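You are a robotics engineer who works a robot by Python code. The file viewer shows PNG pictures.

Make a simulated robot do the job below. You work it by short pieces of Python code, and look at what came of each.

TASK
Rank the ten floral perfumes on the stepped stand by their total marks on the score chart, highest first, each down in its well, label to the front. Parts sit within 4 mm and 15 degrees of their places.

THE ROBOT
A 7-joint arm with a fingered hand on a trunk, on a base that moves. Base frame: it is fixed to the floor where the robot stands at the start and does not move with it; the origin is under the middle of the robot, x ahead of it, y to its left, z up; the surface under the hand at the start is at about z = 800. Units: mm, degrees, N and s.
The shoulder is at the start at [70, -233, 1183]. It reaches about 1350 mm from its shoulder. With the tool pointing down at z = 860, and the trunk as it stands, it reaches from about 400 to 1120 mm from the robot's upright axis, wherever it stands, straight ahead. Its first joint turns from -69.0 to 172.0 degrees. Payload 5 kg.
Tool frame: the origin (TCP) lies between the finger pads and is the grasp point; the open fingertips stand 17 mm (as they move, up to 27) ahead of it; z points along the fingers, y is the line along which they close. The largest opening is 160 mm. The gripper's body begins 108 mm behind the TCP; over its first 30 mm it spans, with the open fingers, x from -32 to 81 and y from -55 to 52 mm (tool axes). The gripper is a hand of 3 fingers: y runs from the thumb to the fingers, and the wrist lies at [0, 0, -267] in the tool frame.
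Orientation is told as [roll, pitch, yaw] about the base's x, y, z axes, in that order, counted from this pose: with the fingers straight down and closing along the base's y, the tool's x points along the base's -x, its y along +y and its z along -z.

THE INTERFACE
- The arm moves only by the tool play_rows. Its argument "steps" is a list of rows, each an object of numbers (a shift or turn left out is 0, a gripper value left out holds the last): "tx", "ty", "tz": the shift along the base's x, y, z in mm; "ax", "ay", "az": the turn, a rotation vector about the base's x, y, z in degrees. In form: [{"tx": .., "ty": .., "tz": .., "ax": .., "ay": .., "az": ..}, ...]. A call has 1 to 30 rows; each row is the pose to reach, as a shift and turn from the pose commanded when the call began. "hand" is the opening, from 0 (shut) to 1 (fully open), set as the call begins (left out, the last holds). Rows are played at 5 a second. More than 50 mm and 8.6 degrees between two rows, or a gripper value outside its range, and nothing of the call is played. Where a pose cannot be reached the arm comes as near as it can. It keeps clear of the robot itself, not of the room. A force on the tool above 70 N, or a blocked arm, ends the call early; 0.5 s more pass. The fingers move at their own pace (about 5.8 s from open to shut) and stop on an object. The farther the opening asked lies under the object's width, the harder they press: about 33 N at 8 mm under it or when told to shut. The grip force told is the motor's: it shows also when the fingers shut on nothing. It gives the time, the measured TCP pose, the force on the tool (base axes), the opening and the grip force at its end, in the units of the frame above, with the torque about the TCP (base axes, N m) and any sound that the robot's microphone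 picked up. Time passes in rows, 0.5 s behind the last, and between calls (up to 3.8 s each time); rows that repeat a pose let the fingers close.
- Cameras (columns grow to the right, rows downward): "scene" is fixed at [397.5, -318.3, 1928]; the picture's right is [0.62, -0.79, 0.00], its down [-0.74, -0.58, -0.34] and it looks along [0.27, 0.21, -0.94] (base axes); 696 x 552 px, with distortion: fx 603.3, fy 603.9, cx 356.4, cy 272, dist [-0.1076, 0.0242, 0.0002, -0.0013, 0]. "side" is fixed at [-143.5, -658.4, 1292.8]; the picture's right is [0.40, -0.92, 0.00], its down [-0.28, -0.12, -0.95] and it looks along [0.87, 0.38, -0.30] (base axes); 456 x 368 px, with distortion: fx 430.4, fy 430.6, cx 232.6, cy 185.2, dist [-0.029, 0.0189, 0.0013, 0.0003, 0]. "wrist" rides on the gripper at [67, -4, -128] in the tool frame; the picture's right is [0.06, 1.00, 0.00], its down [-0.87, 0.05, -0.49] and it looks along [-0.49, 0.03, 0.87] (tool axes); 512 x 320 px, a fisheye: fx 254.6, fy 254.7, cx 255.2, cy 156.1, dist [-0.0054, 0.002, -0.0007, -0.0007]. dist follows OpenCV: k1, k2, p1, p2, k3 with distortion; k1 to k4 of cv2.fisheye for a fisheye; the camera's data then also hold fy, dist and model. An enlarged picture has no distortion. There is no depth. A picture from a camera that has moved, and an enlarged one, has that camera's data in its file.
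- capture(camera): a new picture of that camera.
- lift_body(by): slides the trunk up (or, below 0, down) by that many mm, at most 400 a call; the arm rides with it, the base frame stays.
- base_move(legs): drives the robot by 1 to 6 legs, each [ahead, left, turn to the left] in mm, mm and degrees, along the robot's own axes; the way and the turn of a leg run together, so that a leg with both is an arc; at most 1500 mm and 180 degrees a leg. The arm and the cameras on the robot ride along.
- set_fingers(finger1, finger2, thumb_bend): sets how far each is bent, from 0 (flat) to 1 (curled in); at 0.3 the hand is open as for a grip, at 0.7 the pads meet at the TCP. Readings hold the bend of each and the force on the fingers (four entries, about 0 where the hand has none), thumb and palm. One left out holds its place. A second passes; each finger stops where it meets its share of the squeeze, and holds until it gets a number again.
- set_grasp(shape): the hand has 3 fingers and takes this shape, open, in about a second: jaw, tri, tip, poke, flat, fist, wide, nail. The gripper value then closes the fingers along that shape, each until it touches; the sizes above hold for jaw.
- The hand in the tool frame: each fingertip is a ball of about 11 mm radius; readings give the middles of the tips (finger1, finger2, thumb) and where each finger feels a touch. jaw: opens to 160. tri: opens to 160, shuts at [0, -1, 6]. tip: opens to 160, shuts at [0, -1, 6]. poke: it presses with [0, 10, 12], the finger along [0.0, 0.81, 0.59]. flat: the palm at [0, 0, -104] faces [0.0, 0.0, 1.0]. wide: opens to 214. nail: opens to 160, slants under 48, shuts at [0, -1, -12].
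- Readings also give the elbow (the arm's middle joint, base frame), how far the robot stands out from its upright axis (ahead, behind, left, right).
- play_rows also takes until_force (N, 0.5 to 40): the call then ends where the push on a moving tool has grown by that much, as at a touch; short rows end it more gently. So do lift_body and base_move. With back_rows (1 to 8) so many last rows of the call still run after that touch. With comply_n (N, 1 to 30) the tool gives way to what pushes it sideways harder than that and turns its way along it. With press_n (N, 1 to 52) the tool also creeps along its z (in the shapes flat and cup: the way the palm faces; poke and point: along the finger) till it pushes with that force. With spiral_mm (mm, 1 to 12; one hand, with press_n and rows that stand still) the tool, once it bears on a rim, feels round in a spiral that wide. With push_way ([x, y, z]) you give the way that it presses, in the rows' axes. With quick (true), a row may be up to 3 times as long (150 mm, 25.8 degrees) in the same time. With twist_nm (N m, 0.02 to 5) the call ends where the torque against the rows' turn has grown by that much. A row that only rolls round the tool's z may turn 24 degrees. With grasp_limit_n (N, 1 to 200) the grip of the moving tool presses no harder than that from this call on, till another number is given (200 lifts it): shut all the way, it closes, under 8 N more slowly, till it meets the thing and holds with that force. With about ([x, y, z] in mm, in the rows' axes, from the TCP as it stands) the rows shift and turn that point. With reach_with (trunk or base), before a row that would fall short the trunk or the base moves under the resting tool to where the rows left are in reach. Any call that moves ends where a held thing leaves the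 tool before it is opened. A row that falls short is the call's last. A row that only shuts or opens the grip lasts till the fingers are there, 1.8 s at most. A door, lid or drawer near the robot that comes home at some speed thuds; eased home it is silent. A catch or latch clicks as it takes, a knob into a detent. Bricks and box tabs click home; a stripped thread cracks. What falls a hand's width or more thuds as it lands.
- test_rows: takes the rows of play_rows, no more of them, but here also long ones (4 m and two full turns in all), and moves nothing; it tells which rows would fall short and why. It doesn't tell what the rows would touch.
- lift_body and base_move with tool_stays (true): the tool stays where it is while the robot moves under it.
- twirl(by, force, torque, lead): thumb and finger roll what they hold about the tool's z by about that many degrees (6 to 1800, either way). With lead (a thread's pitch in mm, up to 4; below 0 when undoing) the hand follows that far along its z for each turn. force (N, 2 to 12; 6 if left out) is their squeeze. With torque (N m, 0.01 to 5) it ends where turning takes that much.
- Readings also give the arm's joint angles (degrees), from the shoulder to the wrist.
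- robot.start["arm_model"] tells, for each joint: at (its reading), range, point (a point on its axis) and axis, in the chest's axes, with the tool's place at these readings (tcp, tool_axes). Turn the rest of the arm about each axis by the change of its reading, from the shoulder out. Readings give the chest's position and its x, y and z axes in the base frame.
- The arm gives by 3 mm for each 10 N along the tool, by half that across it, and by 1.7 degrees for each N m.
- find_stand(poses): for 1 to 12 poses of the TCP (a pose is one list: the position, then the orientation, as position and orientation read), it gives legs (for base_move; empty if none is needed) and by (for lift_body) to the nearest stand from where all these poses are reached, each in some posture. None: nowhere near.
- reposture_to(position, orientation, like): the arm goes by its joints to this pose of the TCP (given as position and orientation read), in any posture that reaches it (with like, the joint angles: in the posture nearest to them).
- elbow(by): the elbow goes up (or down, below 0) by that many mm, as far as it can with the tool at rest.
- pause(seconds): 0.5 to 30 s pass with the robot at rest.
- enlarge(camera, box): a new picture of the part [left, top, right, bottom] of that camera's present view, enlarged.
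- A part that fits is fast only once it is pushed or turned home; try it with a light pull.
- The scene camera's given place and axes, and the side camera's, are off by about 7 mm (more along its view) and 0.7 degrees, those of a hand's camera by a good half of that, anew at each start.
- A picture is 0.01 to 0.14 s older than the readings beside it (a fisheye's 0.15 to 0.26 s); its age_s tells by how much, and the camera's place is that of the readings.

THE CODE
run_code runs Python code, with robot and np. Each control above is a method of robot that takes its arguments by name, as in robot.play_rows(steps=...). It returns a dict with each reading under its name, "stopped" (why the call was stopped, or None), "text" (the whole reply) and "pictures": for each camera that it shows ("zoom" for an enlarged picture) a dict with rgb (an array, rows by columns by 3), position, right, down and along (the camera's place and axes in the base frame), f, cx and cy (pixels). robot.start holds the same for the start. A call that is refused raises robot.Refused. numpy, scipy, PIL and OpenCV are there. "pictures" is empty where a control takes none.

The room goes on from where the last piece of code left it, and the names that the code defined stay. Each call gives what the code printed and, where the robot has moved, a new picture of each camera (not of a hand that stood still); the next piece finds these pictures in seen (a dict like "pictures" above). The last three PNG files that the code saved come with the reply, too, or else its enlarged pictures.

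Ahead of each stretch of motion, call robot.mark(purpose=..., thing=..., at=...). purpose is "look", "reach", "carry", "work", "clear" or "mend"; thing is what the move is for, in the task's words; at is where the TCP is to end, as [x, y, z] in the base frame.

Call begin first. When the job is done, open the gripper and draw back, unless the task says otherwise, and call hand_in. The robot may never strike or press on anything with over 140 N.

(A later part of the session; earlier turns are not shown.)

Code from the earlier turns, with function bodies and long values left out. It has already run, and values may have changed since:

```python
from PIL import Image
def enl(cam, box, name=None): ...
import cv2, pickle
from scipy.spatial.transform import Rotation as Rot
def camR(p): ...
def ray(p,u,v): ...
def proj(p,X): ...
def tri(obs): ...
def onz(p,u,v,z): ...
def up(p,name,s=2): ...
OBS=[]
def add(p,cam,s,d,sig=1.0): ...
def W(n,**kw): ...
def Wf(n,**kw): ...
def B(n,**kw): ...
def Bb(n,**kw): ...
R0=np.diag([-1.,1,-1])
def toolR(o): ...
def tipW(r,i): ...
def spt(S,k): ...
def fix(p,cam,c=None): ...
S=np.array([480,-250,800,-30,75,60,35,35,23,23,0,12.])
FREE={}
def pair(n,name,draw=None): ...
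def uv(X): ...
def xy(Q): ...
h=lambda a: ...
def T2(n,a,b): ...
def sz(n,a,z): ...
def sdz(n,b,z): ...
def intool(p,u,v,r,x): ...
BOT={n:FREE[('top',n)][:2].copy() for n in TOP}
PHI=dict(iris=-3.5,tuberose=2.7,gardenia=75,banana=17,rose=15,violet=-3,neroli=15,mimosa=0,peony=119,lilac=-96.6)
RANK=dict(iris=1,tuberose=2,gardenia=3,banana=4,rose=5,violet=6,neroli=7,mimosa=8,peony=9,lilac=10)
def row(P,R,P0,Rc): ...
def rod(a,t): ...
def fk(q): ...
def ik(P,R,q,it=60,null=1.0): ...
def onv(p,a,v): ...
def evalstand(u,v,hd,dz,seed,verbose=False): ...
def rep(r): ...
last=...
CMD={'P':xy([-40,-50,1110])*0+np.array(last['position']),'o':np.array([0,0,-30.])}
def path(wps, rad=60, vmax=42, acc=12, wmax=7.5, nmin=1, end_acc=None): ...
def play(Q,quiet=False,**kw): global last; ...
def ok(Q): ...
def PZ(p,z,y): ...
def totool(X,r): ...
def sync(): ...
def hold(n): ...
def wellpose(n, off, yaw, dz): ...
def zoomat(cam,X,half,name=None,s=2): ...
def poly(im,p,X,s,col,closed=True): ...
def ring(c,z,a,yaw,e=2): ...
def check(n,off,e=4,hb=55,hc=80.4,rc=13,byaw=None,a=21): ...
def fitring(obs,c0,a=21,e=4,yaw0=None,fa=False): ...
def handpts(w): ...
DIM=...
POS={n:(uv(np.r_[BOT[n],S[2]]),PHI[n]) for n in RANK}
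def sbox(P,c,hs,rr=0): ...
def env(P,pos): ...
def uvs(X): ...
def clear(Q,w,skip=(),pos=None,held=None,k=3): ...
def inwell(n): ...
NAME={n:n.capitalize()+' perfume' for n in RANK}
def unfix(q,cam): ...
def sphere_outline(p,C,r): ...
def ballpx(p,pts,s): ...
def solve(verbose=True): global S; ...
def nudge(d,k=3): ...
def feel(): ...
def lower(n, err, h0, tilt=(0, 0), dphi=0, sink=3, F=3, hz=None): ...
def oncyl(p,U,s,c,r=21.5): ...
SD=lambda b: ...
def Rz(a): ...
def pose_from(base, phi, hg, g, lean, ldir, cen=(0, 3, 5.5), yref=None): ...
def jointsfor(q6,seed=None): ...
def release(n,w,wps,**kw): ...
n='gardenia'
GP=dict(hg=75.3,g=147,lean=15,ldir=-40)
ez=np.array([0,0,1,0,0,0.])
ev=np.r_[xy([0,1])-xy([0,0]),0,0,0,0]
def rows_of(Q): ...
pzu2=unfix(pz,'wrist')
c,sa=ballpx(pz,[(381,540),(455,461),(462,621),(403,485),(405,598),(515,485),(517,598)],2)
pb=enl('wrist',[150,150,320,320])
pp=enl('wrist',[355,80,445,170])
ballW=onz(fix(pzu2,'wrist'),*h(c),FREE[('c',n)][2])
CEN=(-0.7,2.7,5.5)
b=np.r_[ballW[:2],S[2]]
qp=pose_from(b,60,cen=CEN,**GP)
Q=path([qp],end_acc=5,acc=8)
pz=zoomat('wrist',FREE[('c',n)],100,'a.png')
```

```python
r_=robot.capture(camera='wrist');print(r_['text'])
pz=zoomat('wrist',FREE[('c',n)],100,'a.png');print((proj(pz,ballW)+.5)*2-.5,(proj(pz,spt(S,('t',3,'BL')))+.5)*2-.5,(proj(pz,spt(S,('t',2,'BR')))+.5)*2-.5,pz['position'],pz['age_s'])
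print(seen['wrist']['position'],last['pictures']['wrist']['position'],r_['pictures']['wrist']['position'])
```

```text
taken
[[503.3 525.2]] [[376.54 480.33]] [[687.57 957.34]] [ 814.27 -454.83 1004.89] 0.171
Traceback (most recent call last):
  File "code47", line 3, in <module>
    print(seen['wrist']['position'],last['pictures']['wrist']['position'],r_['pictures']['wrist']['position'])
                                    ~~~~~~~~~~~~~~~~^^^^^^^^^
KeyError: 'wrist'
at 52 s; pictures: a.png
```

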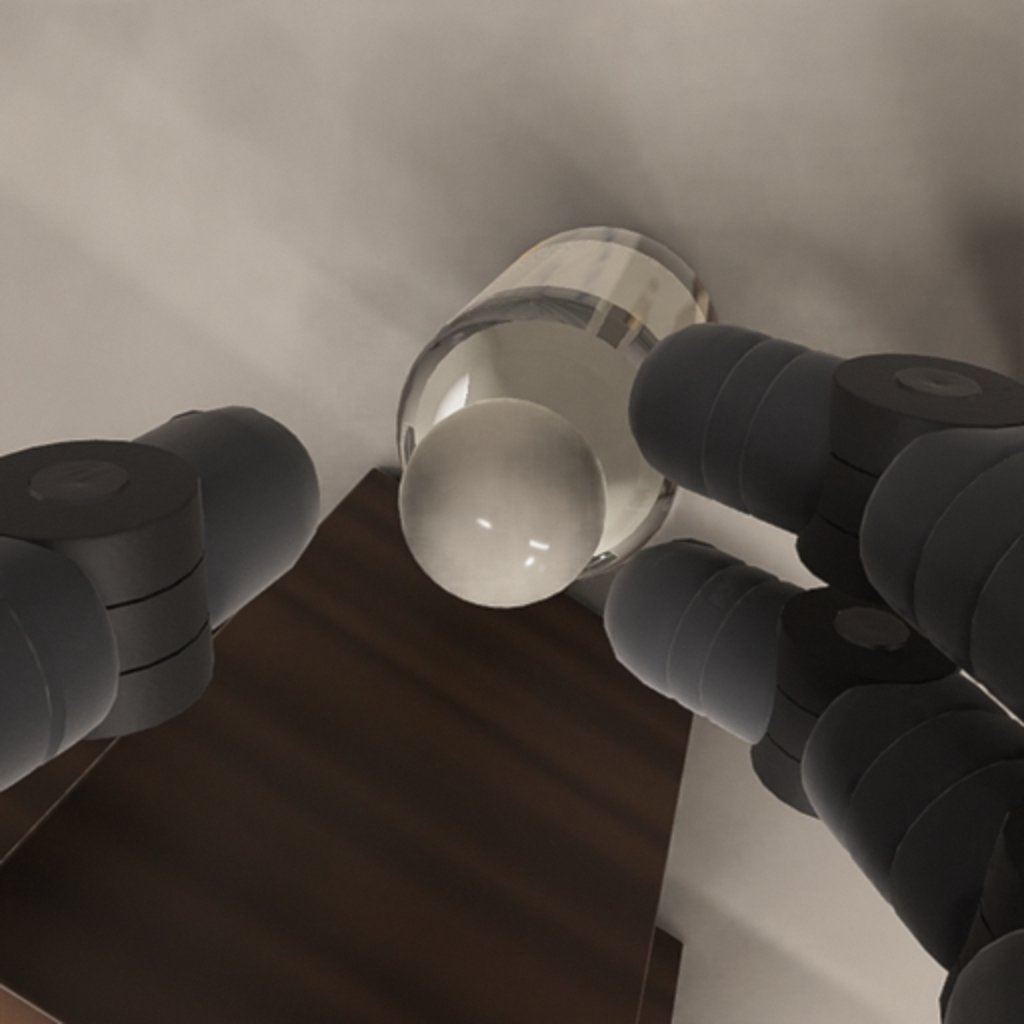

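```python
c2,sa2=ballpx(pz,[(399,503),(503,398),(607,503),(503,607),(430,429),(577,430),(430,577),(576,577)],2)
o,d=ray(pz,*h(c2));print(c2,13.35/sa2,np.linalg.norm(ballW-pz['position']),totool(o+d*13.35/sa2,last),totool(onz(pz,*h(c2),ballW[2]),last))
r_=robot.pause(seconds=0.5);rep(r_)
pz=zoomat('wrist',FREE[('c',n)],100,'a.png',1);print(pz['position'])
ps=zoomat('scene',ballW,35);im=ps['rgb'].copy()
for i,r2 in enumerate((11,11,12.5)): poly(im,ps,sphere_outline(ps,tipW(r_,i),r2),1,(0,255,0))
poly(im,ps,sphere_outline(ps,ballW,13.4),1,(255,0,0));Image.fromarray(im).save('b.png')
```

```text
(np.float64(502.8971306231401), np.float64(503.34087277731567)) 148.1234083317217 146.5311823046813 [0.64 2.5  7.73] [1.89 2.38 5.2 ]
t 52.2 stop None pos [752.2, -424.3, 881.5] uv [-17.69 264.77 881.5 ] ori [-15.0, 1.8, 178.6] F [-0.2, -1.0, 0.4] w 38.4 0.1 
 q [92.7, 35.6, -130.4, 76.1, -45.9, 24.2, -161.6] elbow [ 204.  -43. 1486.] 
[ 814.17 -454.63 1005.09]
at 52 s; pictures: scene, wrist, side, a.png, b.png
```

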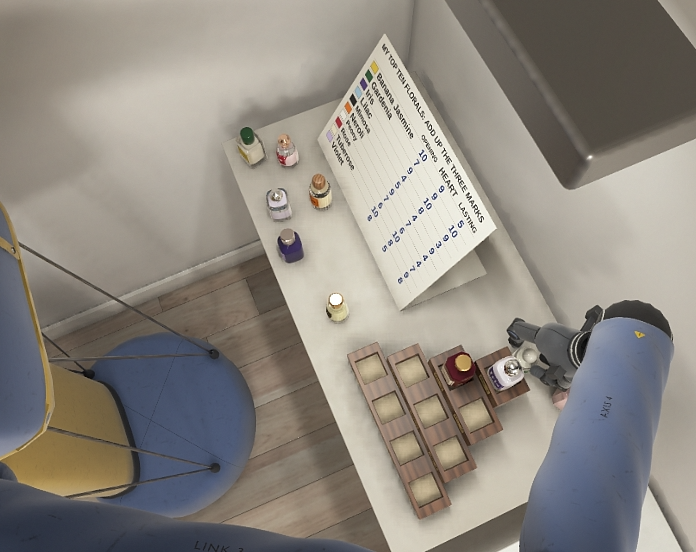

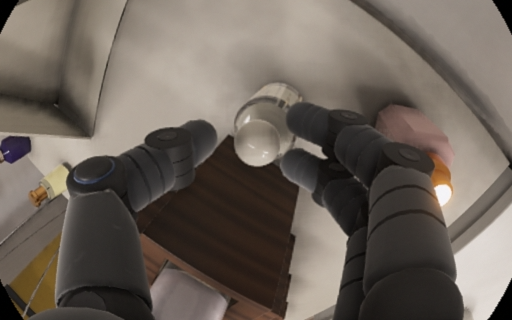

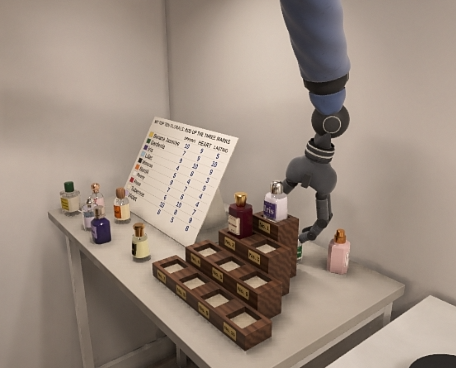

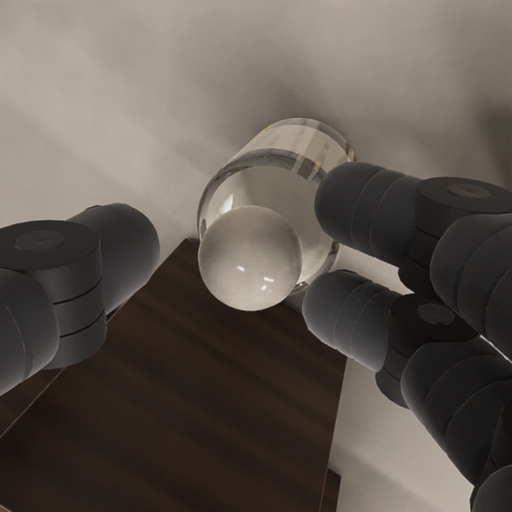

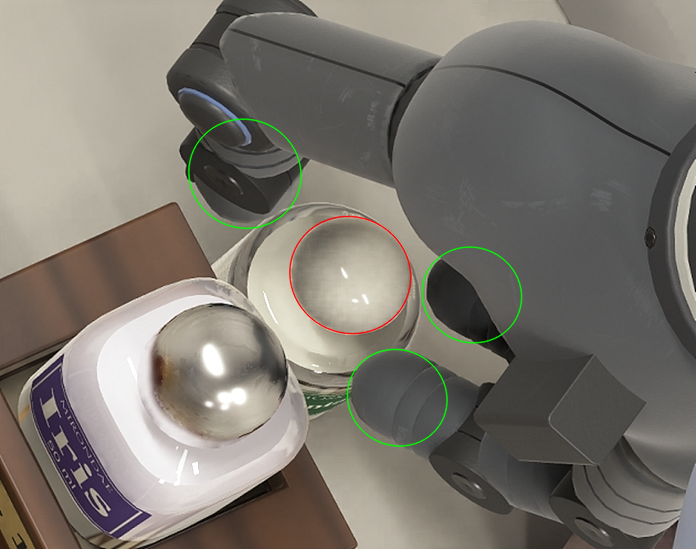

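```python
pzu3=unfix(pz,'wrist');psu=unfix(ps,'scene');r_g=r_
play(hold(2),hand=15/160,grasp_limit_n=11);feel()
pz=zoomat('wrist',FREE[('c',n)],100,'a.png',1);ps=zoomat('scene',ballW,35,'b.png',1)
```

```text
t 54.5 stop None pos [752.2, -424.3, 881.6] uv [-17.69 264.77 881.6 ] ori [-15.0, 1.8, 178.6] F [-0.2, -0.8, 1.0] w 16.7 5.7 
 q [92.7, 35.6, -130.4, 76.1, -45.9, 24.2, -161.6] elbow [ 203.  -40. 1485.] 
tips [[14.9, 17.7, 5.7], [-15.5, 19.2, 6.1], [-0.1, -18.9, 4.8]] touch [[10.4, 10.4, 4.9], [-9.4, 15.7, 10.1], [-0.5, -9.0, 5.2]] ff [2.6, 3.3, 0.0, 0.0, 6.0, 0.0]
at 55 s; pictures: scene, wrist, side, a.png, b.png
```

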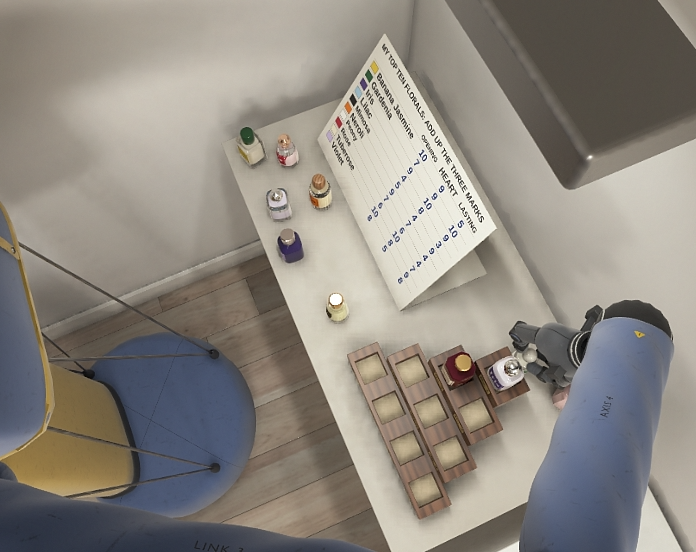

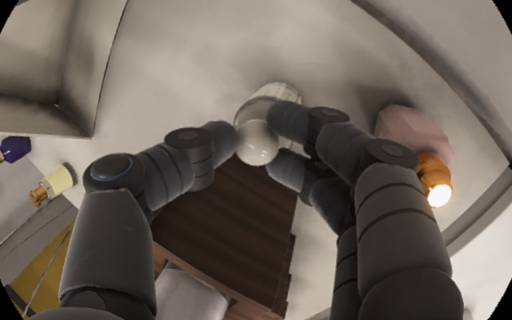

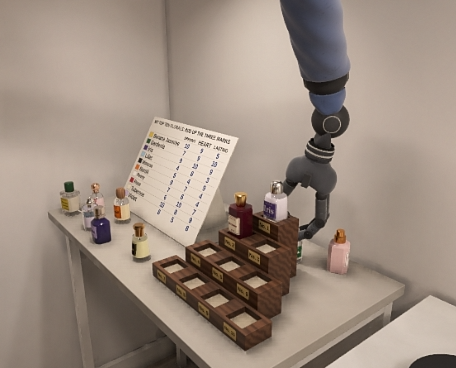

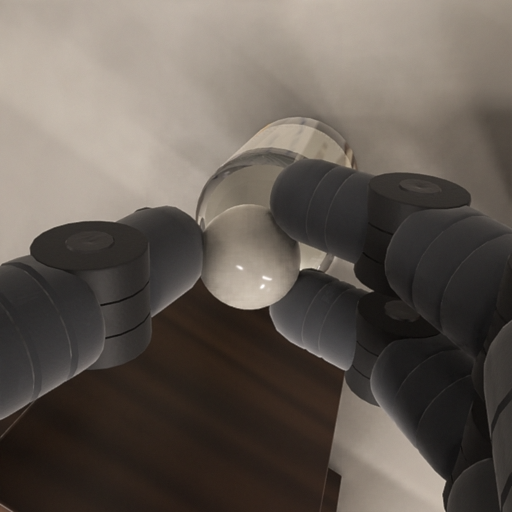

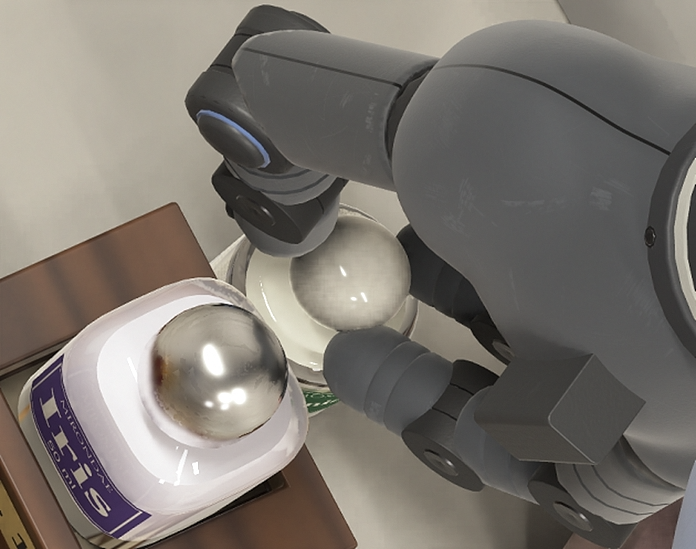

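```python
def setgrip(n,base,phi):
    global GR
    R=toolR(last['orientation']);GR=dict(n=n,R=Rz(-phi)@R,d=Rz(-phi)@(np.array(last['position'])-base),y=CMD['o'][2]-phi)
def bpose(u,v,z,phi):
    R=Rz(phi)@GR['R'];o=Rot.from_matrix(R@R0).as_euler('xyz',degrees=True);o[2]+=360*np.round((GR['y']+phi-o[2])/360)
    return np.r_[xy([u,v,z])+Rz(phi)@GR['d'],o]
def heldclear(Q,k=4):
    pos={m:v for m,v in POS.items() if m!=GR['n']};best={}
    t=np.arange(0,len(Q)-.99,.25);Q=np.array([np.interp(t,np.arange(len(Q)),Q[:,j]) for j in range(6)]).T
    L=np.vstack([ring([0,0],z,22,S[3],2 if DIM[GR['n']][3]>15 else 8)[::3] for z in(0,20,40,60)])
    for q in Q:
        D=toolR(q[3:])@GR['R'].T
        for m,d in env(uvs(q[:3]+(L-GR['d'])@D.T),pos).items():
            if m!='table': best[m]=min(best.get(m,1e9),d.min())
    return [(m,round(float(d),1)) for m,d in sorted(best.items(),key=lambda a:a[1])[:k]]
def carry(wps,dz=20,minc=4,hand=None,quick=False,**kw):
    n=GR['n'];w=uv(spt(S,('f',RANK[n],'C')))
    Q=path([bpose(*a) for a in wps]+[bpose(w[0],w[1],w[2]+dz,0)],**{'end_acc':6,'vmax':38,**kw});Q=np.vstack([Q,Q[-1]])
    if hand is not None: Q=np.vstack([hold(1),Q])
    c1=clear(Q,last['grip_width'],[n],k=4);c2=heldclear(Q);print(len(Q),c1,c2)
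    if min(c1[0][1],c2[0][1])<minc or len(Q)>30 or not ok(Q): print('NOT PLAYED');return False
    robot.mark(purpose='carry',thing=NAME[n],at=[float(a) for a in bpose(*w,0)[:3]])
    play(Q,**({} if hand is None else {'hand':hand}),**({'quick':True} if quick else {}));feel();return True
def offnow(): return -GR['R'].T@GR['d']
setgrip(n,np.r_[ballW[:2],S[2]],60)
if carry([(-12,268,935,58),(62,250,965,35),(72,124,950,0),(39,123.7,935,0)],rad=[60,40,40,16],hand=12/160):
    ck=check(n,offnow(),e=2,hb=56,hc=75.5,rc=13.4,a=21.5)
```

```text
19 [('step3', 12.2), ('iris', 15.4), ('peony', 22.5), ('wall', 29.6)] [('step2', 7.9), ('step3', 8.9), ('iris', 23.0), ('tuberose', 34.8)]
t 58.7 stop None pos [602.6, -409.6, 991.7] uv [ 39.17 125.62 991.7 ] ori [-15.2, 1.7, 118.8] F [0.6, -1.1, -1.6] w 16.4 11.5 
 q [99.8, 61.0, -122.6, 110.9, -50.7, -3.4, -100.1] elbow [ 375. -215. 1520.] 
tips [[14.9, 17.7, 5.7], [-15.5, 19.2, 6.1], [0.6, -18.2, 4.9]] touch [[10.1, 10.8, 4.9], [-9.1, 14.3, 5.0], [-0.2, -9.8, 4.9]] ff [5.3, 3.8, 0.0, 0.0, 8.7, 0.0]
base vs well floor [ 0.51  0.43 20.75]
at 59 s; pictures: scene, wrist, side, a.png, b.png, c.png
```

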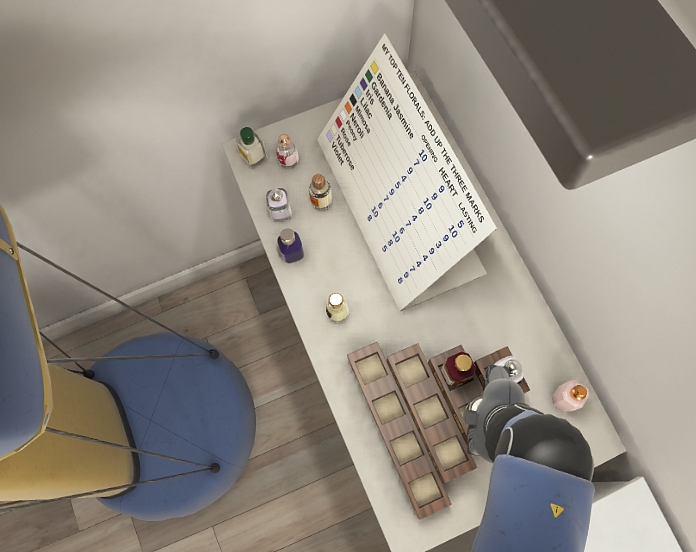

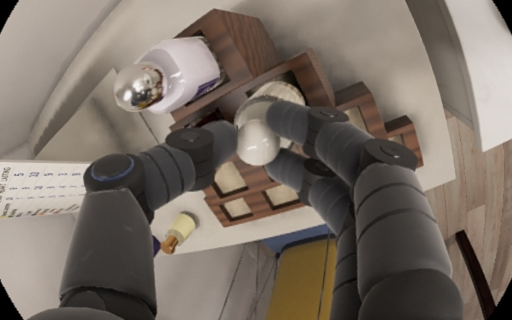

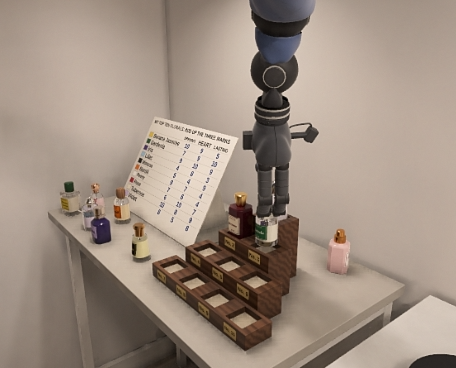

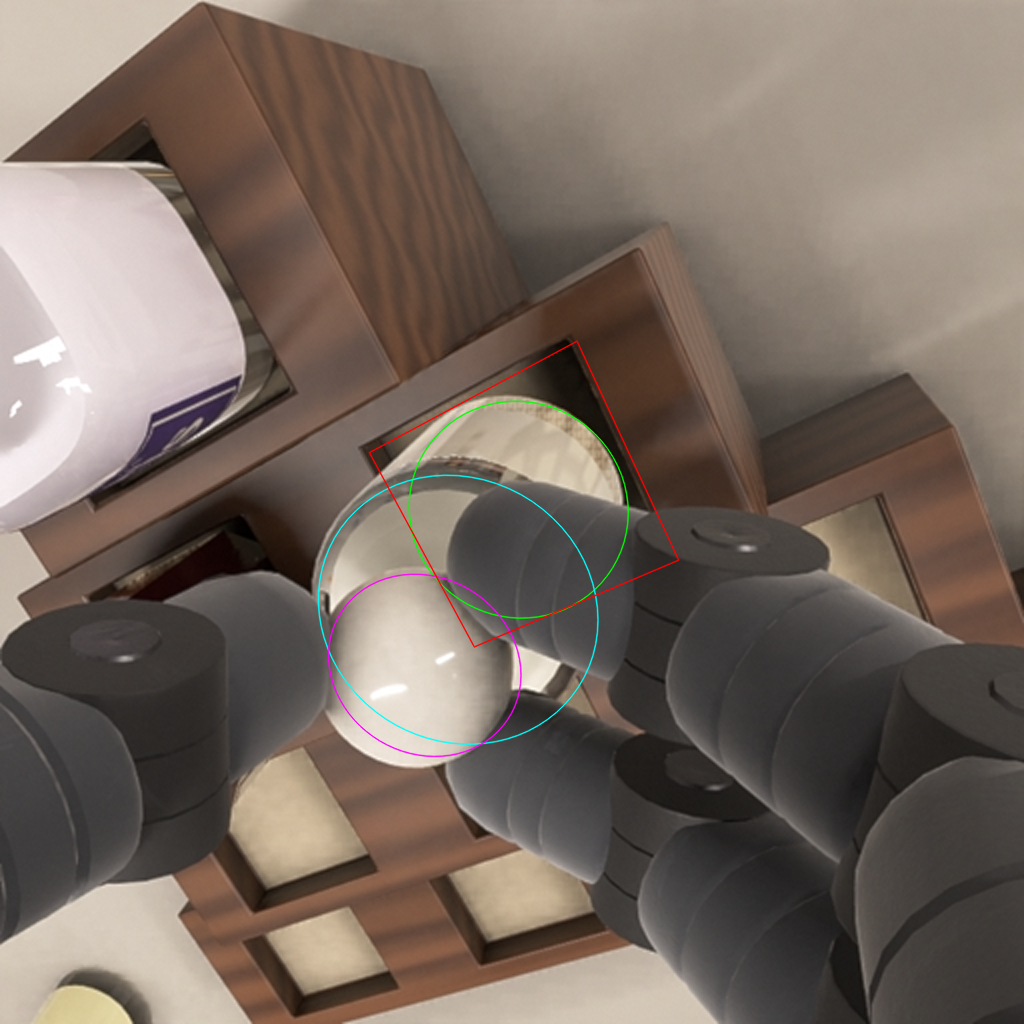

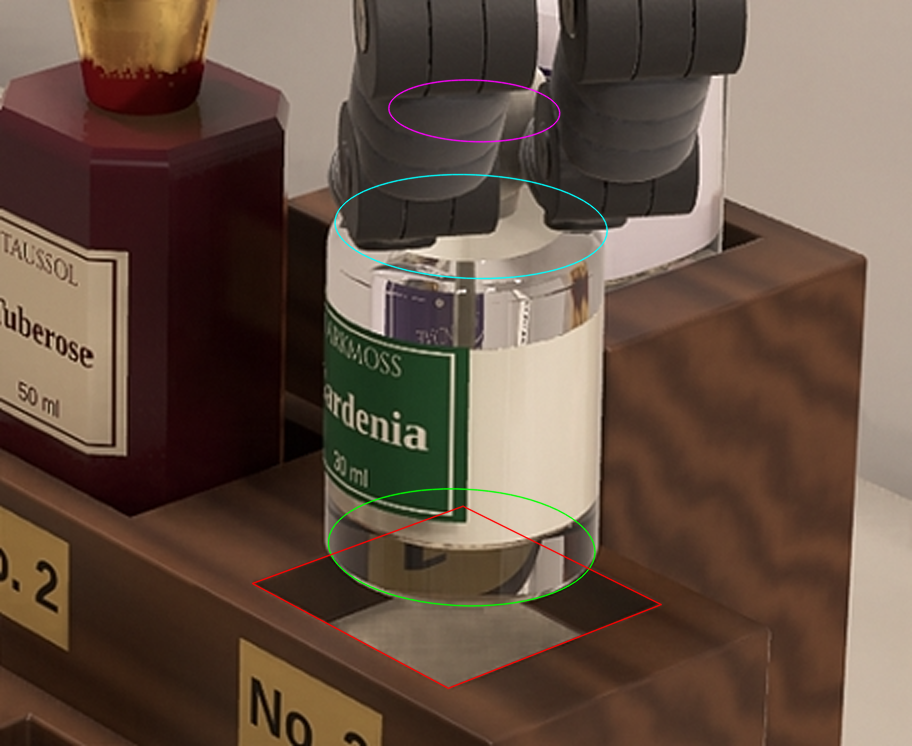

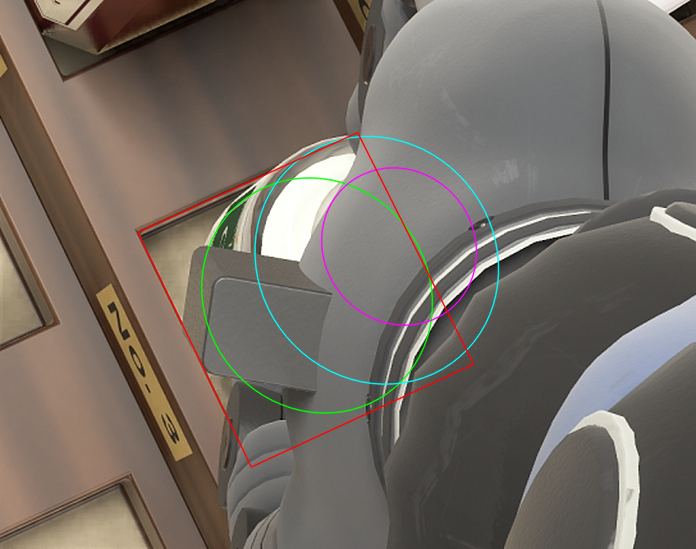

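```python
def basenow(): return np.array(last['position'])+toolR(last['orientation'])@offnow()
Bc=basenow()
a1=oncyl(ck['side'],(334,463),2,Bc,22);a2=oncyl(ck['side'],(368,478),2,Bc,22);print(a1,a2,oncyl(ck['side'],(467,430),2,Bc,22))
dphi=(a1[0]+a2[0])/2
lower(n,(0.4,0.5),21,dphi=dphi)
zoomat('side',spt(S,('f',3,'C'))+[0,0,40],30,'a.png');
```

```text
(-23.0, 127.5) (3.5, 129.0) (47.4, 140.6)
t 61.1 stop stopped in row 9: the force on the tool changed by as much as was asked; the commanded pose now lies on the row's line, as far along as the tool got pos [602.9, -408.3, 972.5] uv [ 37.88 125.27 972.5 ] ori [-15.1, 1.4, 128.2] F [-0.6, -0.3, -0.1] w 16.5 11.5 
 q [99.7, 59.9, -124.4, 108.8, -49.0, -0.1, -110.3] elbow [ 370. -207. 1517.] 
base height over floor 1.7999999999999545 xy err [-0.66  0.23]
tips [[14.9, 17.7, 5.7], [-15.5, 19.2, 6.1], [0.6, -18.2, 4.9]] touch [[9.7, 10.7, 4.7], [-8.7, 13.8, 5.1], [0.1, -9.6, 4.8]] ff [6.0, 4.7, 0.0, 0.0, 9.4, 0.0]
at 61 s; pictures: scene, wrist, side, a.png
```

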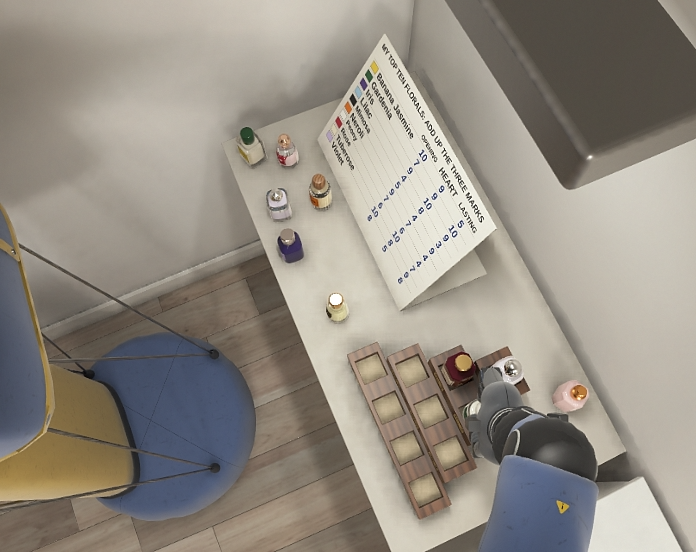

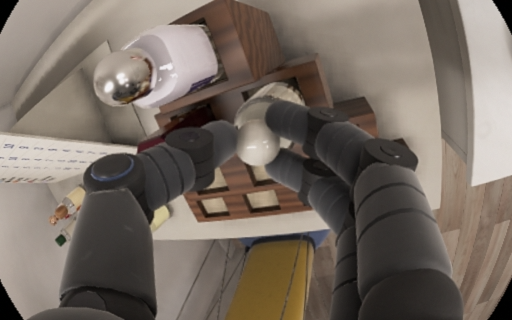

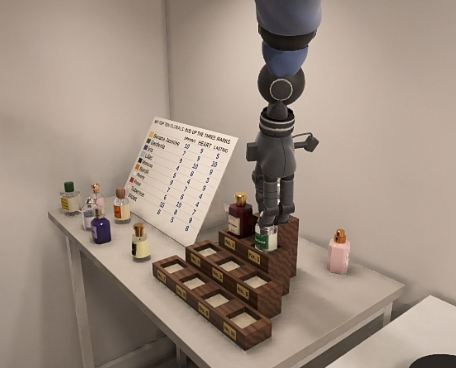

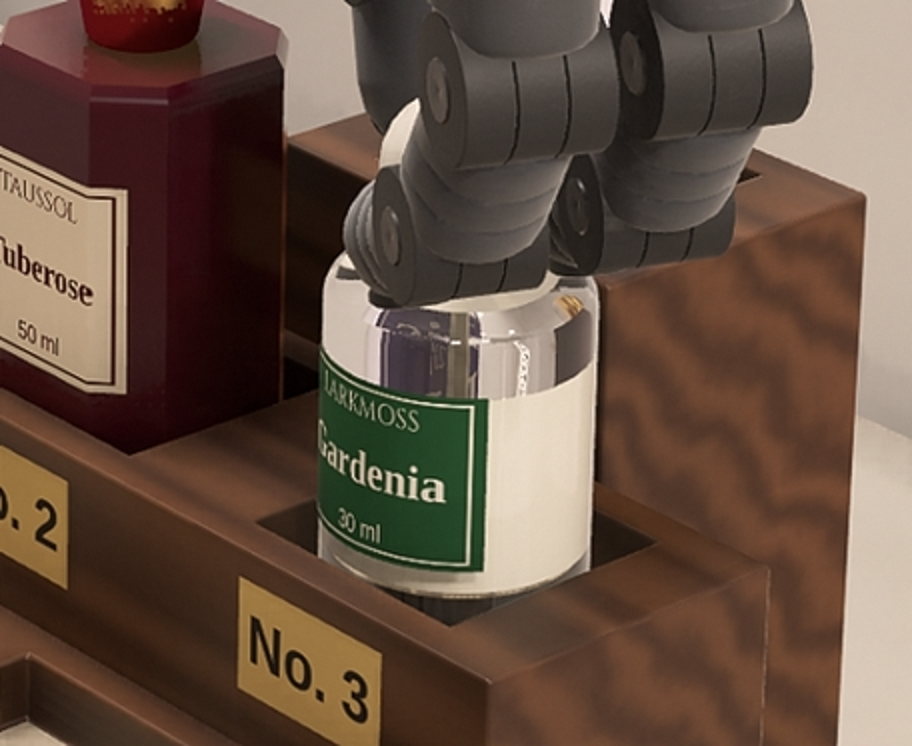

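```python
ckg=unfix(ck['wrist'],'wrist')
add(ckg,'wrist',2,{**W(3,BL=(361,447),BR=(572,336)),**B(3,BR=(204,2),FR=(400,382)),**B(2,BR=(641,247)),**W(1,BR=(145,120),FR=(297,392),FL=(92,508))},sig=1.3)
add(pzu3,'wrist',1,{('c','gardenia'):(250.5,258),**Bb(3,BL=(189,238)),**Bb(2,BR=(341,476))},sig=1.3)
add(psu,'scene',1,{('X',)+tuple(tipW(r_g,0)):(474,295),('X',)+tuple(tipW(r_g,1)):(399,399)},sig=1)
import inspect
STALE=[(613.1,-376.4),(643.3,33.4),(749.5,-311.5),(813.5,-456.7)]
seenp=set()
for o in OBS:
    p=o[0]
    if o[1]=='wrist' and id(p) not in seenp and any(np.allclose(p['position'][:2],s_,atol=.06) for s_ in STALE):
        seenp.add(id(p));p['position']=np.array(p['position'])+[0,0,3.0]
solve()
for k in FREE: BOT[k[1]]=FREE[k][:2].copy();print(k,uv(FREE[k]))
for m_ in RANK: POS[m_]=(uv(np.r_[BOT[m_],S[2]]),PHI[m_]) if RANK[m_]>3 else inwell(m_)
```

```text
S [ 510.57 -316.05  800.18  -27.85   78.     61.74   31.17   35.12   23.4
   23.34    1.47   12.06]
{'scene': array([-1.36,  7.5 , -4.83,  0.4 ,  0.34,  0.43]), 'side': array([-0.54,  3.33,  1.09,  0.59,  0.11,  0.16]), 'wrist': array([ 1.77, -1.66,  4.28,  0.62, -0.12, -0.31])}
rms 0.6568761196512588
[ 193.6 -514.9 1261.7] [ 0.13  0.41 -0.07  0.11 -0.05 -0.03]
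[ 399.6 -655.8 1260.6] [ 0.4   0.77 -0.89  0.14 -0.05 -0.09]
[ 424.2 -228.1 1239.1] [-0.08 -0.1  -0.25  0.11 -0.01 -0.06]
[ 607.6 -477.5 1119.4] [ 0.24  0.69  0.06  0.08 -0.04  0.04]
[ 613.1 -376.4 1125.9] [ 0.81 -0.43  1.02  0.03 -0.1  -0.07]
[ 643.3   33.4 1076.1] [-0.17  0.22 -0.03  0.02  0.07  0.  ]
[ 749.5 -311.5  991.7] [-0.54 -0.96  0.6  -0.11 -0.01 -0.02]
[ 813.5 -456.7 1055.3] [ 0.42 -0.47  0.15 -0.13 -0.01  0.04]
[ 814.3 -453.9 1007.7] [ 0.    0.87 -0.46  0.1   0.03  0.05]
scene ('b', 3) [-3.12  1.46]
scene ('b', 2) [-2.15  1.9 ]
wrist ('b', 1) [ 2.05 -0.29]
side ('X', np.float64(450.68852663620993)) [-0.26 -0.2 ]
wrist ('top', 'tuberose') [1.24 2.98]
wrist ('top', 'peony') [0.15 2.41]
side ('X', np.float64(516.8774849734064)) [ 0.69 -0.59]
side ('X', np.float64(542.7238413526595)) [ 0.26 -0.27]
side ('X', np.float64(438.44810757744546)) [ 0.01 -0.44]
wrist ('X', np.float64(812.4789503162423)) [-2.25 -1.39]
wrist ('X', np.float64(839.4019913665838)) [-1.99 -1.88]
wrist ('X', np.float64(792.5895097921332)) [-0.37 -1.59]
wrist ('t', 3) [-2.2  -0.86]
scene ('X', np.float64(767.249095204907)) [-0.67  0.61]
scene ('X', np.float64(736.8879937690681)) [-0.55  0.2 ]
('top', 'banana') [-637.54  -42.92  896.66]
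('top', 'rose') [-599.78   21.87  891.32]
('top', 'lilac') [-492.42  -36.84  891.7 ]
('top', 'neroli') [-480.53   48.92  900.37]
('top', 'violet') [-399.24  -48.02  893.14]
('top', 'mimosa') [-247.81  -13.15  887.31]
('top', 'tuberose') [-118.13  275.48  901.6 ]
('top', 'peony') [ 78.58 310.96 897.88]
('c', 'iris') [-368.62   19.67  880.51]
('c', 'gardenia') [-15.5  264.38 875.76]
at 61 s; pictures: none, as the robot has not moved
```

```python
cur=lambda:np.r_[CMD['P'],CMD['o']]
release('gardenia',33,[cur()+ez*50])
def reach(n,qp,wps,w,minc=4,quick=False,**kw):
    Q=path(wps+[qp],**{'end_acc':6,**kw});Q=np.vstack([Q,Q[-1]]);w0=last['grip_width']
    ws=w0+np.clip(w-w0,-5.5*np.arange(1,len(Q)+1),5.5*np.arange(1,len(Q)+1))
    cl=clear(Q,ws,[n],k=5);print(len(Q),cl,clear(Q,ws,pos={n:POS[n]},k=2))
    if cl[0][1]<minc or len(Q)>30 or not ok(Q): print('NOT PLAYED');return False
    robot.mark(purpose='reach',thing=NAME[n],at=[float(a) for a in qp[:3]])
    play(Q,hand=w/160,**({'quick':True} if quick else {}));return not last['stopped']
def precheck(n,rc,e=2,a=21.5,hb=55):
    top=FREE[('top',n)];print('top in tool',totool(top,last));out={}
    for cam,half,f,s in(('wrist',100,'a.png',2),('side',26,'b.png',2)):
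        p=zoomat(cam,top-[0,0,35],half);im=cv2.resize(p['rgb'],None,fx=s,fy=s,interpolation=cv2.INTER_CUBIC)
        poly(im,p,ring(top,top[2],rc,0),s,(255,0,255));poly(im,p,ring(top,S[2],a,S[3]+PHI[n],e),s,(0,255,0));Image.fromarray(im).save(f);out[cam]=p
    return out
n='banana';b=np.r_[BOT[n],S[2]];qp=pose_from(b,PHI[n],52,0,0,0,cen=(0,0.7,5.5))
if reach(n,qp,[cur()+ez*35-ev*25,PZ(xy([-330,-20]),1010,S[3]+65),qp+ez*110],57,rad=[40,150,60],vmax=47,wmax=8.3): pc=precheck(n,13.5,e=12)
```

```text
clear 6 [('iris', 10.7), ('tuberose', 18.7), ('step3', 29.4)]
t 63.5 stop None pos [600.8, -407.2, 1021.8] uv [  38.43  122.36 1021.8 ] ori [-15.2, 1.6, 128.1] F [1.0, -0.5, 0.6] w 32.6 0.1 
 q [103.2, 61.4, -122.5, 110.9, -53.5, 1.7, -108.9] elbow [ 381. -220. 1533.] 
27 [('rose', 13.8), ('gardenia', 28.2), ('iris', 28.8), ('table', 39.5), ('tuberose', 40.3)] [('banana', 6.0), ('table', 39.5)]
t 69.7 stop None pos [770.2, 267.1, 858.6] uv [-636.89  -42.91  858.6 ] ori [0.3, 0.6, -10.5] F [0.4, 0.3, 0.7] w 56.9 0.0 
 q [81.5, -12.5, -114.8, 87.5, -66.7, -7.0, 82.8] elbow [-254.   17. 1393.] 
top in tool [  0.21   0.82 -38.06]
at 70 s; pictures: scene, wrist, side, a.png, b.png
```

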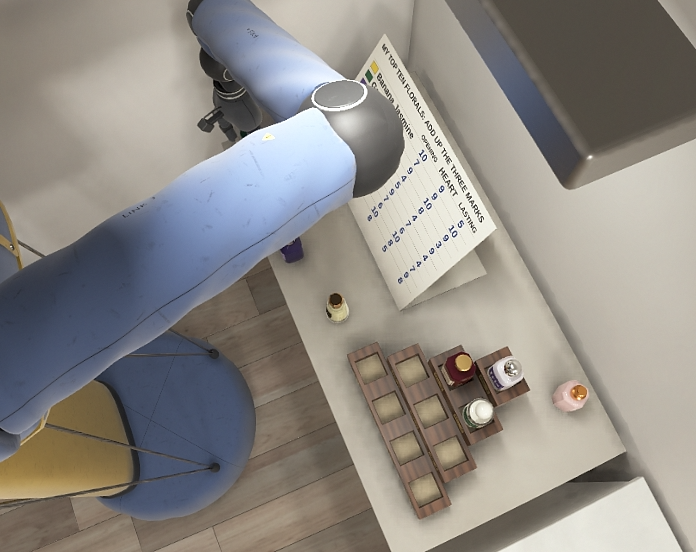

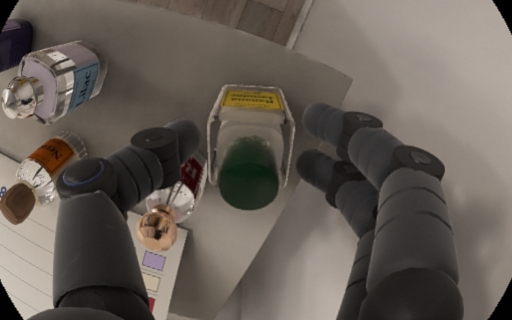

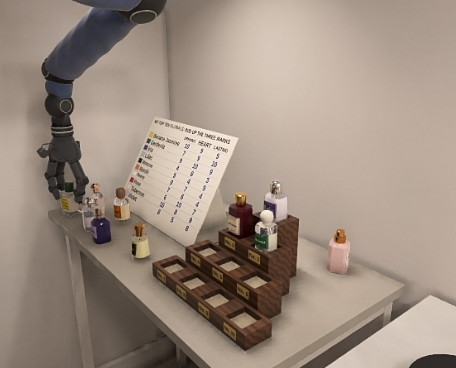

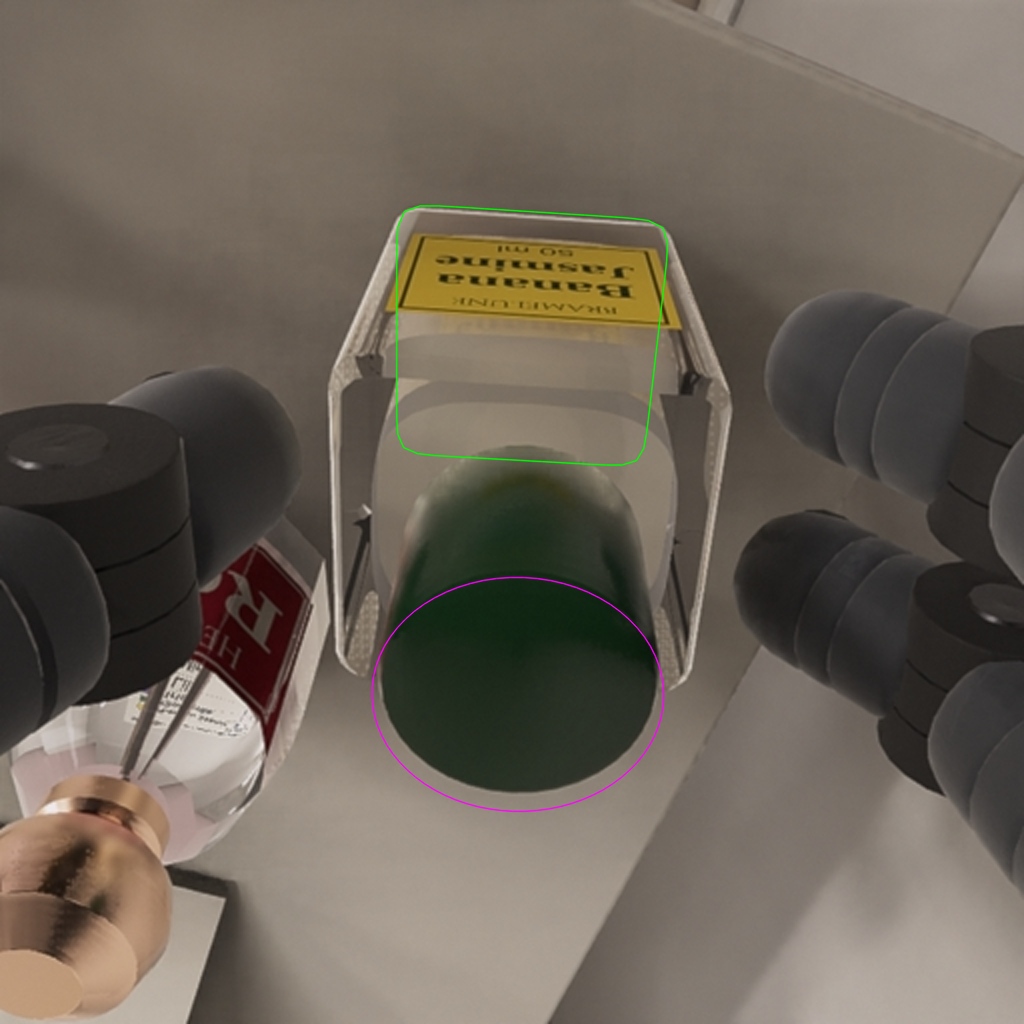

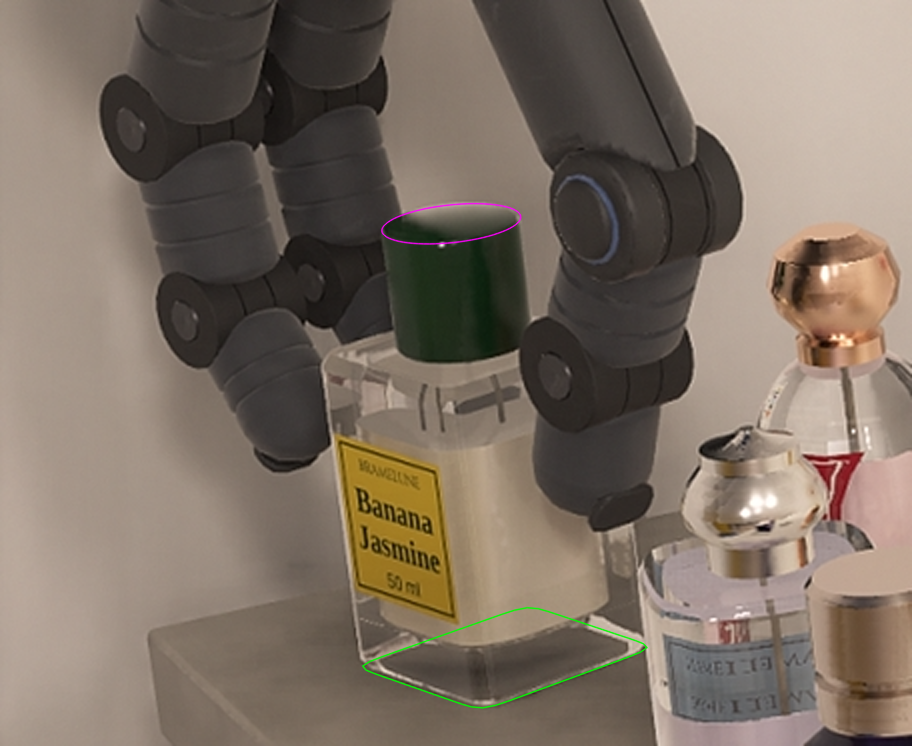

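```python
pl1=fix(enl('wrist',[0,30,115,135]),'wrist');pl2=fix(enl('wrist',[0,120,100,230]),'wrist');pl3=pc['wrist']
play(hold(2),hand=37/160,grasp_limit_n=14);feel()
setgrip(n,b,PHI[n])
if carry([(-637,-43,925,15),(-160,55,905,0),(-78,61.7,893,0)],rad=[30,60,16],vmax=44):
    ck=check(n,offnow(),e=12,hb=68,hc=96.5,rc=13,a=21.5)
```

```text
t 71.1 stop None pos [768.9, 268.0, 858.1] uv [-637.08  -44.48  858.1 ] ori [0.3, 0.6, -10.5] F [-1.2, 0.4, -0.2] w 40.2 13.6 
 q [81.5, -12.5, -114.8, 87.4, -66.6, -7.1, 82.7] elbow [-254.   16. 1394.] 
tips [[15.6, 30.1, 5.8], [-14.9, 29.9, 5.6], [-0.5, -31.2, 5.1]] touch [[15.3, 21.9, 6.1], [-14.7, 21.5, 6.3], [0.0, -22.1, 3.6]] ff [5.5, 6.6, 0.0, 0.0, 12.6, 0.0]
23 [('rose', 18.3), ('tuberose', 22.6), ('step2', 28.2), ('table', 45.9)] [('step1', 7.9), ('step2', 8.9), ('tuberose', 21.6), ('rose', 22.9)]
t 76.7 stop None pos [599.2, -273.8, 931.8] uv [-78.76  58.62 931.8 ] ori [0.0, 1.0, -27.4] F [-0.5, 0.0, -2.9] w 39.4 10.0 
 q [93.8, 43.4, -121.3, 113.3, -62.8, -7.8, 66.5] elbow [ 264.  -86. 1496.] 
tips [[15.6, 30.1, 5.8], [-15.2, 29.0, 5.7], [-0.1, -31.6, 5.2]] touch [[14.8, 20.7, 6.1], [-15.5, 21.1, 5.4], [-0.5, -22.0, 4.5]] ff [4.1, 5.2, 0.1, 0.1, 9.2, 0.0]
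base vs well floor [-0.44 -1.89 19.46]
at 77 s; pictures: scene, wrist, side, a.png, b.png, c.png
```

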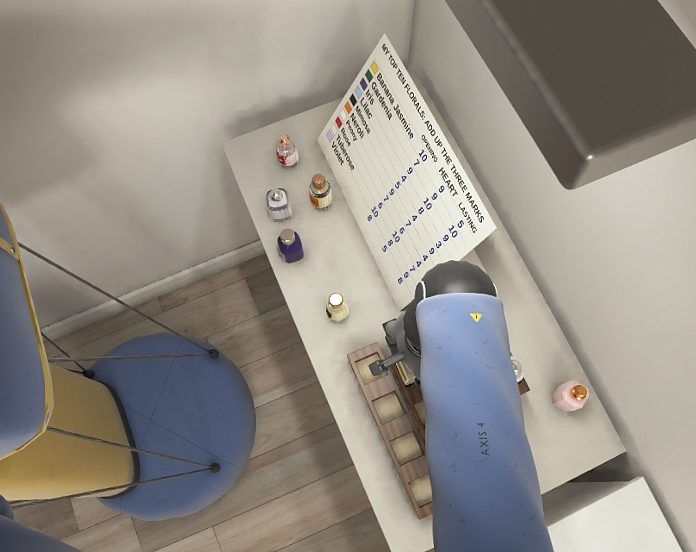

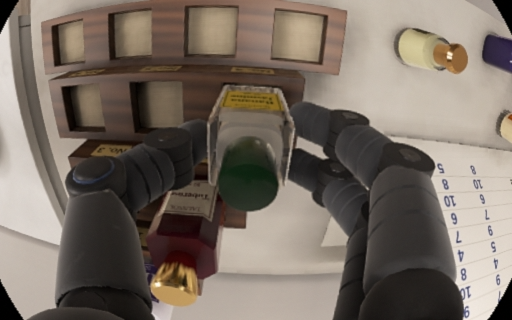

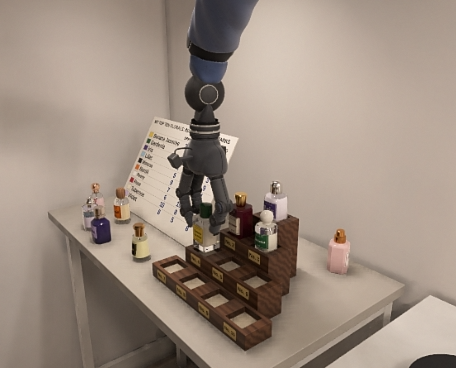

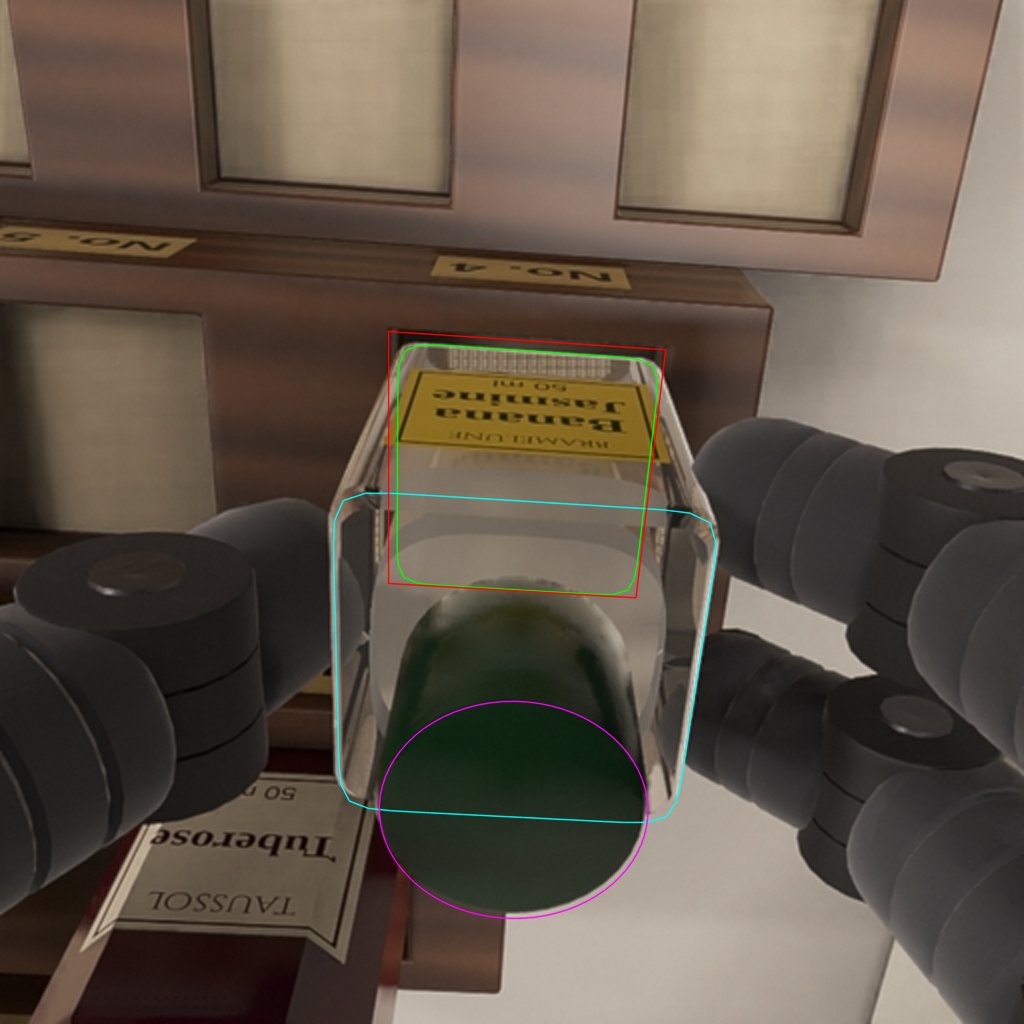

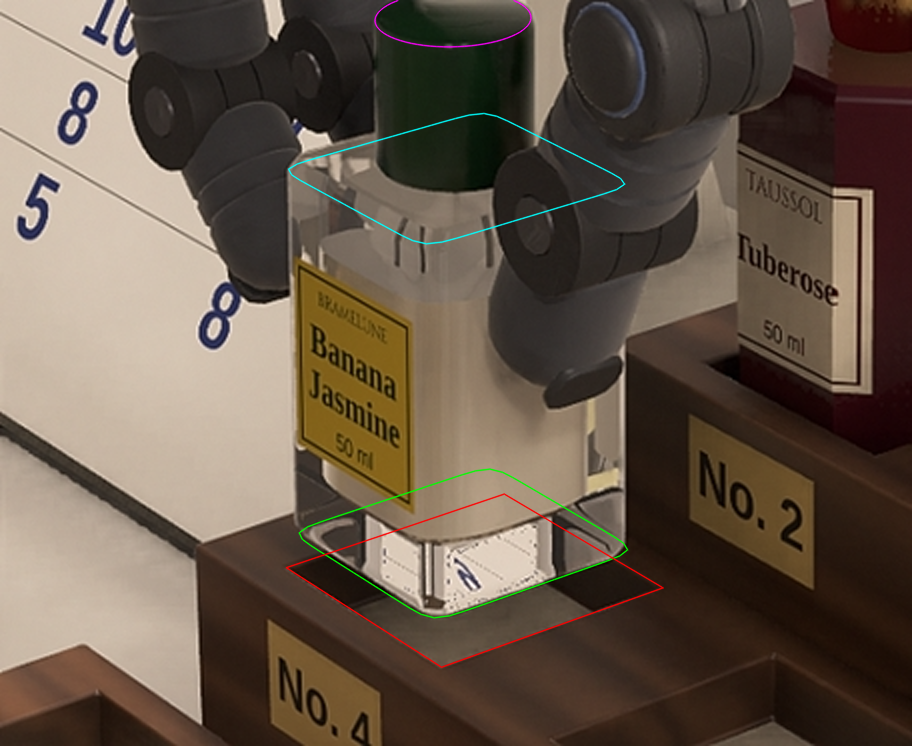

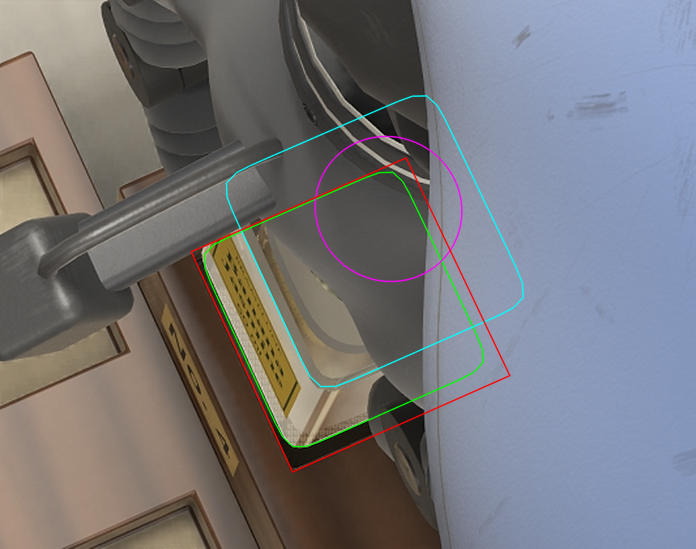

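```python
lower(n,(-0.6,-2.0),19.7)
zoomat('side',spt(S,('f',4,'C'))+[0,0,40],30,'a.png');up(pl1,'b.png');up(pl2,'c.png')
```

```text
t 79.0 stop stopped in row 9: the force on the tool changed by as much as was asked; the commanded pose now lies on the row's line, as far along as the tool got pos [600.3, -277.3, 913.1] uv [-76.18  61.23 913.1 ] ori [0.0, 1.0, -27.4] F [0.1, 0.1, -0.3] w 39.5 10.9 
 q [92.4, 42.8, -121.8, 111.7, -61.5, -8.5, 65.5] elbow [ 260.  -82. 1483.] 
base height over floor 1.0000000000001137 xy err [1.98 0.61]
tips [[15.6, 30.1, 5.8], [-15.2, 29.0, 5.7], [-0.1, -31.6, 5.2]] touch [[14.9, 22.1, 6.2], [-15.3, 21.3, 6.0], [-0.2, -21.4, 5.7]] ff [4.1, 5.5, 0.0, 0.1, 10.1, 0.1]
at 79 s; pictures: scene, wrist, side, a.png, b.png, c.png
```

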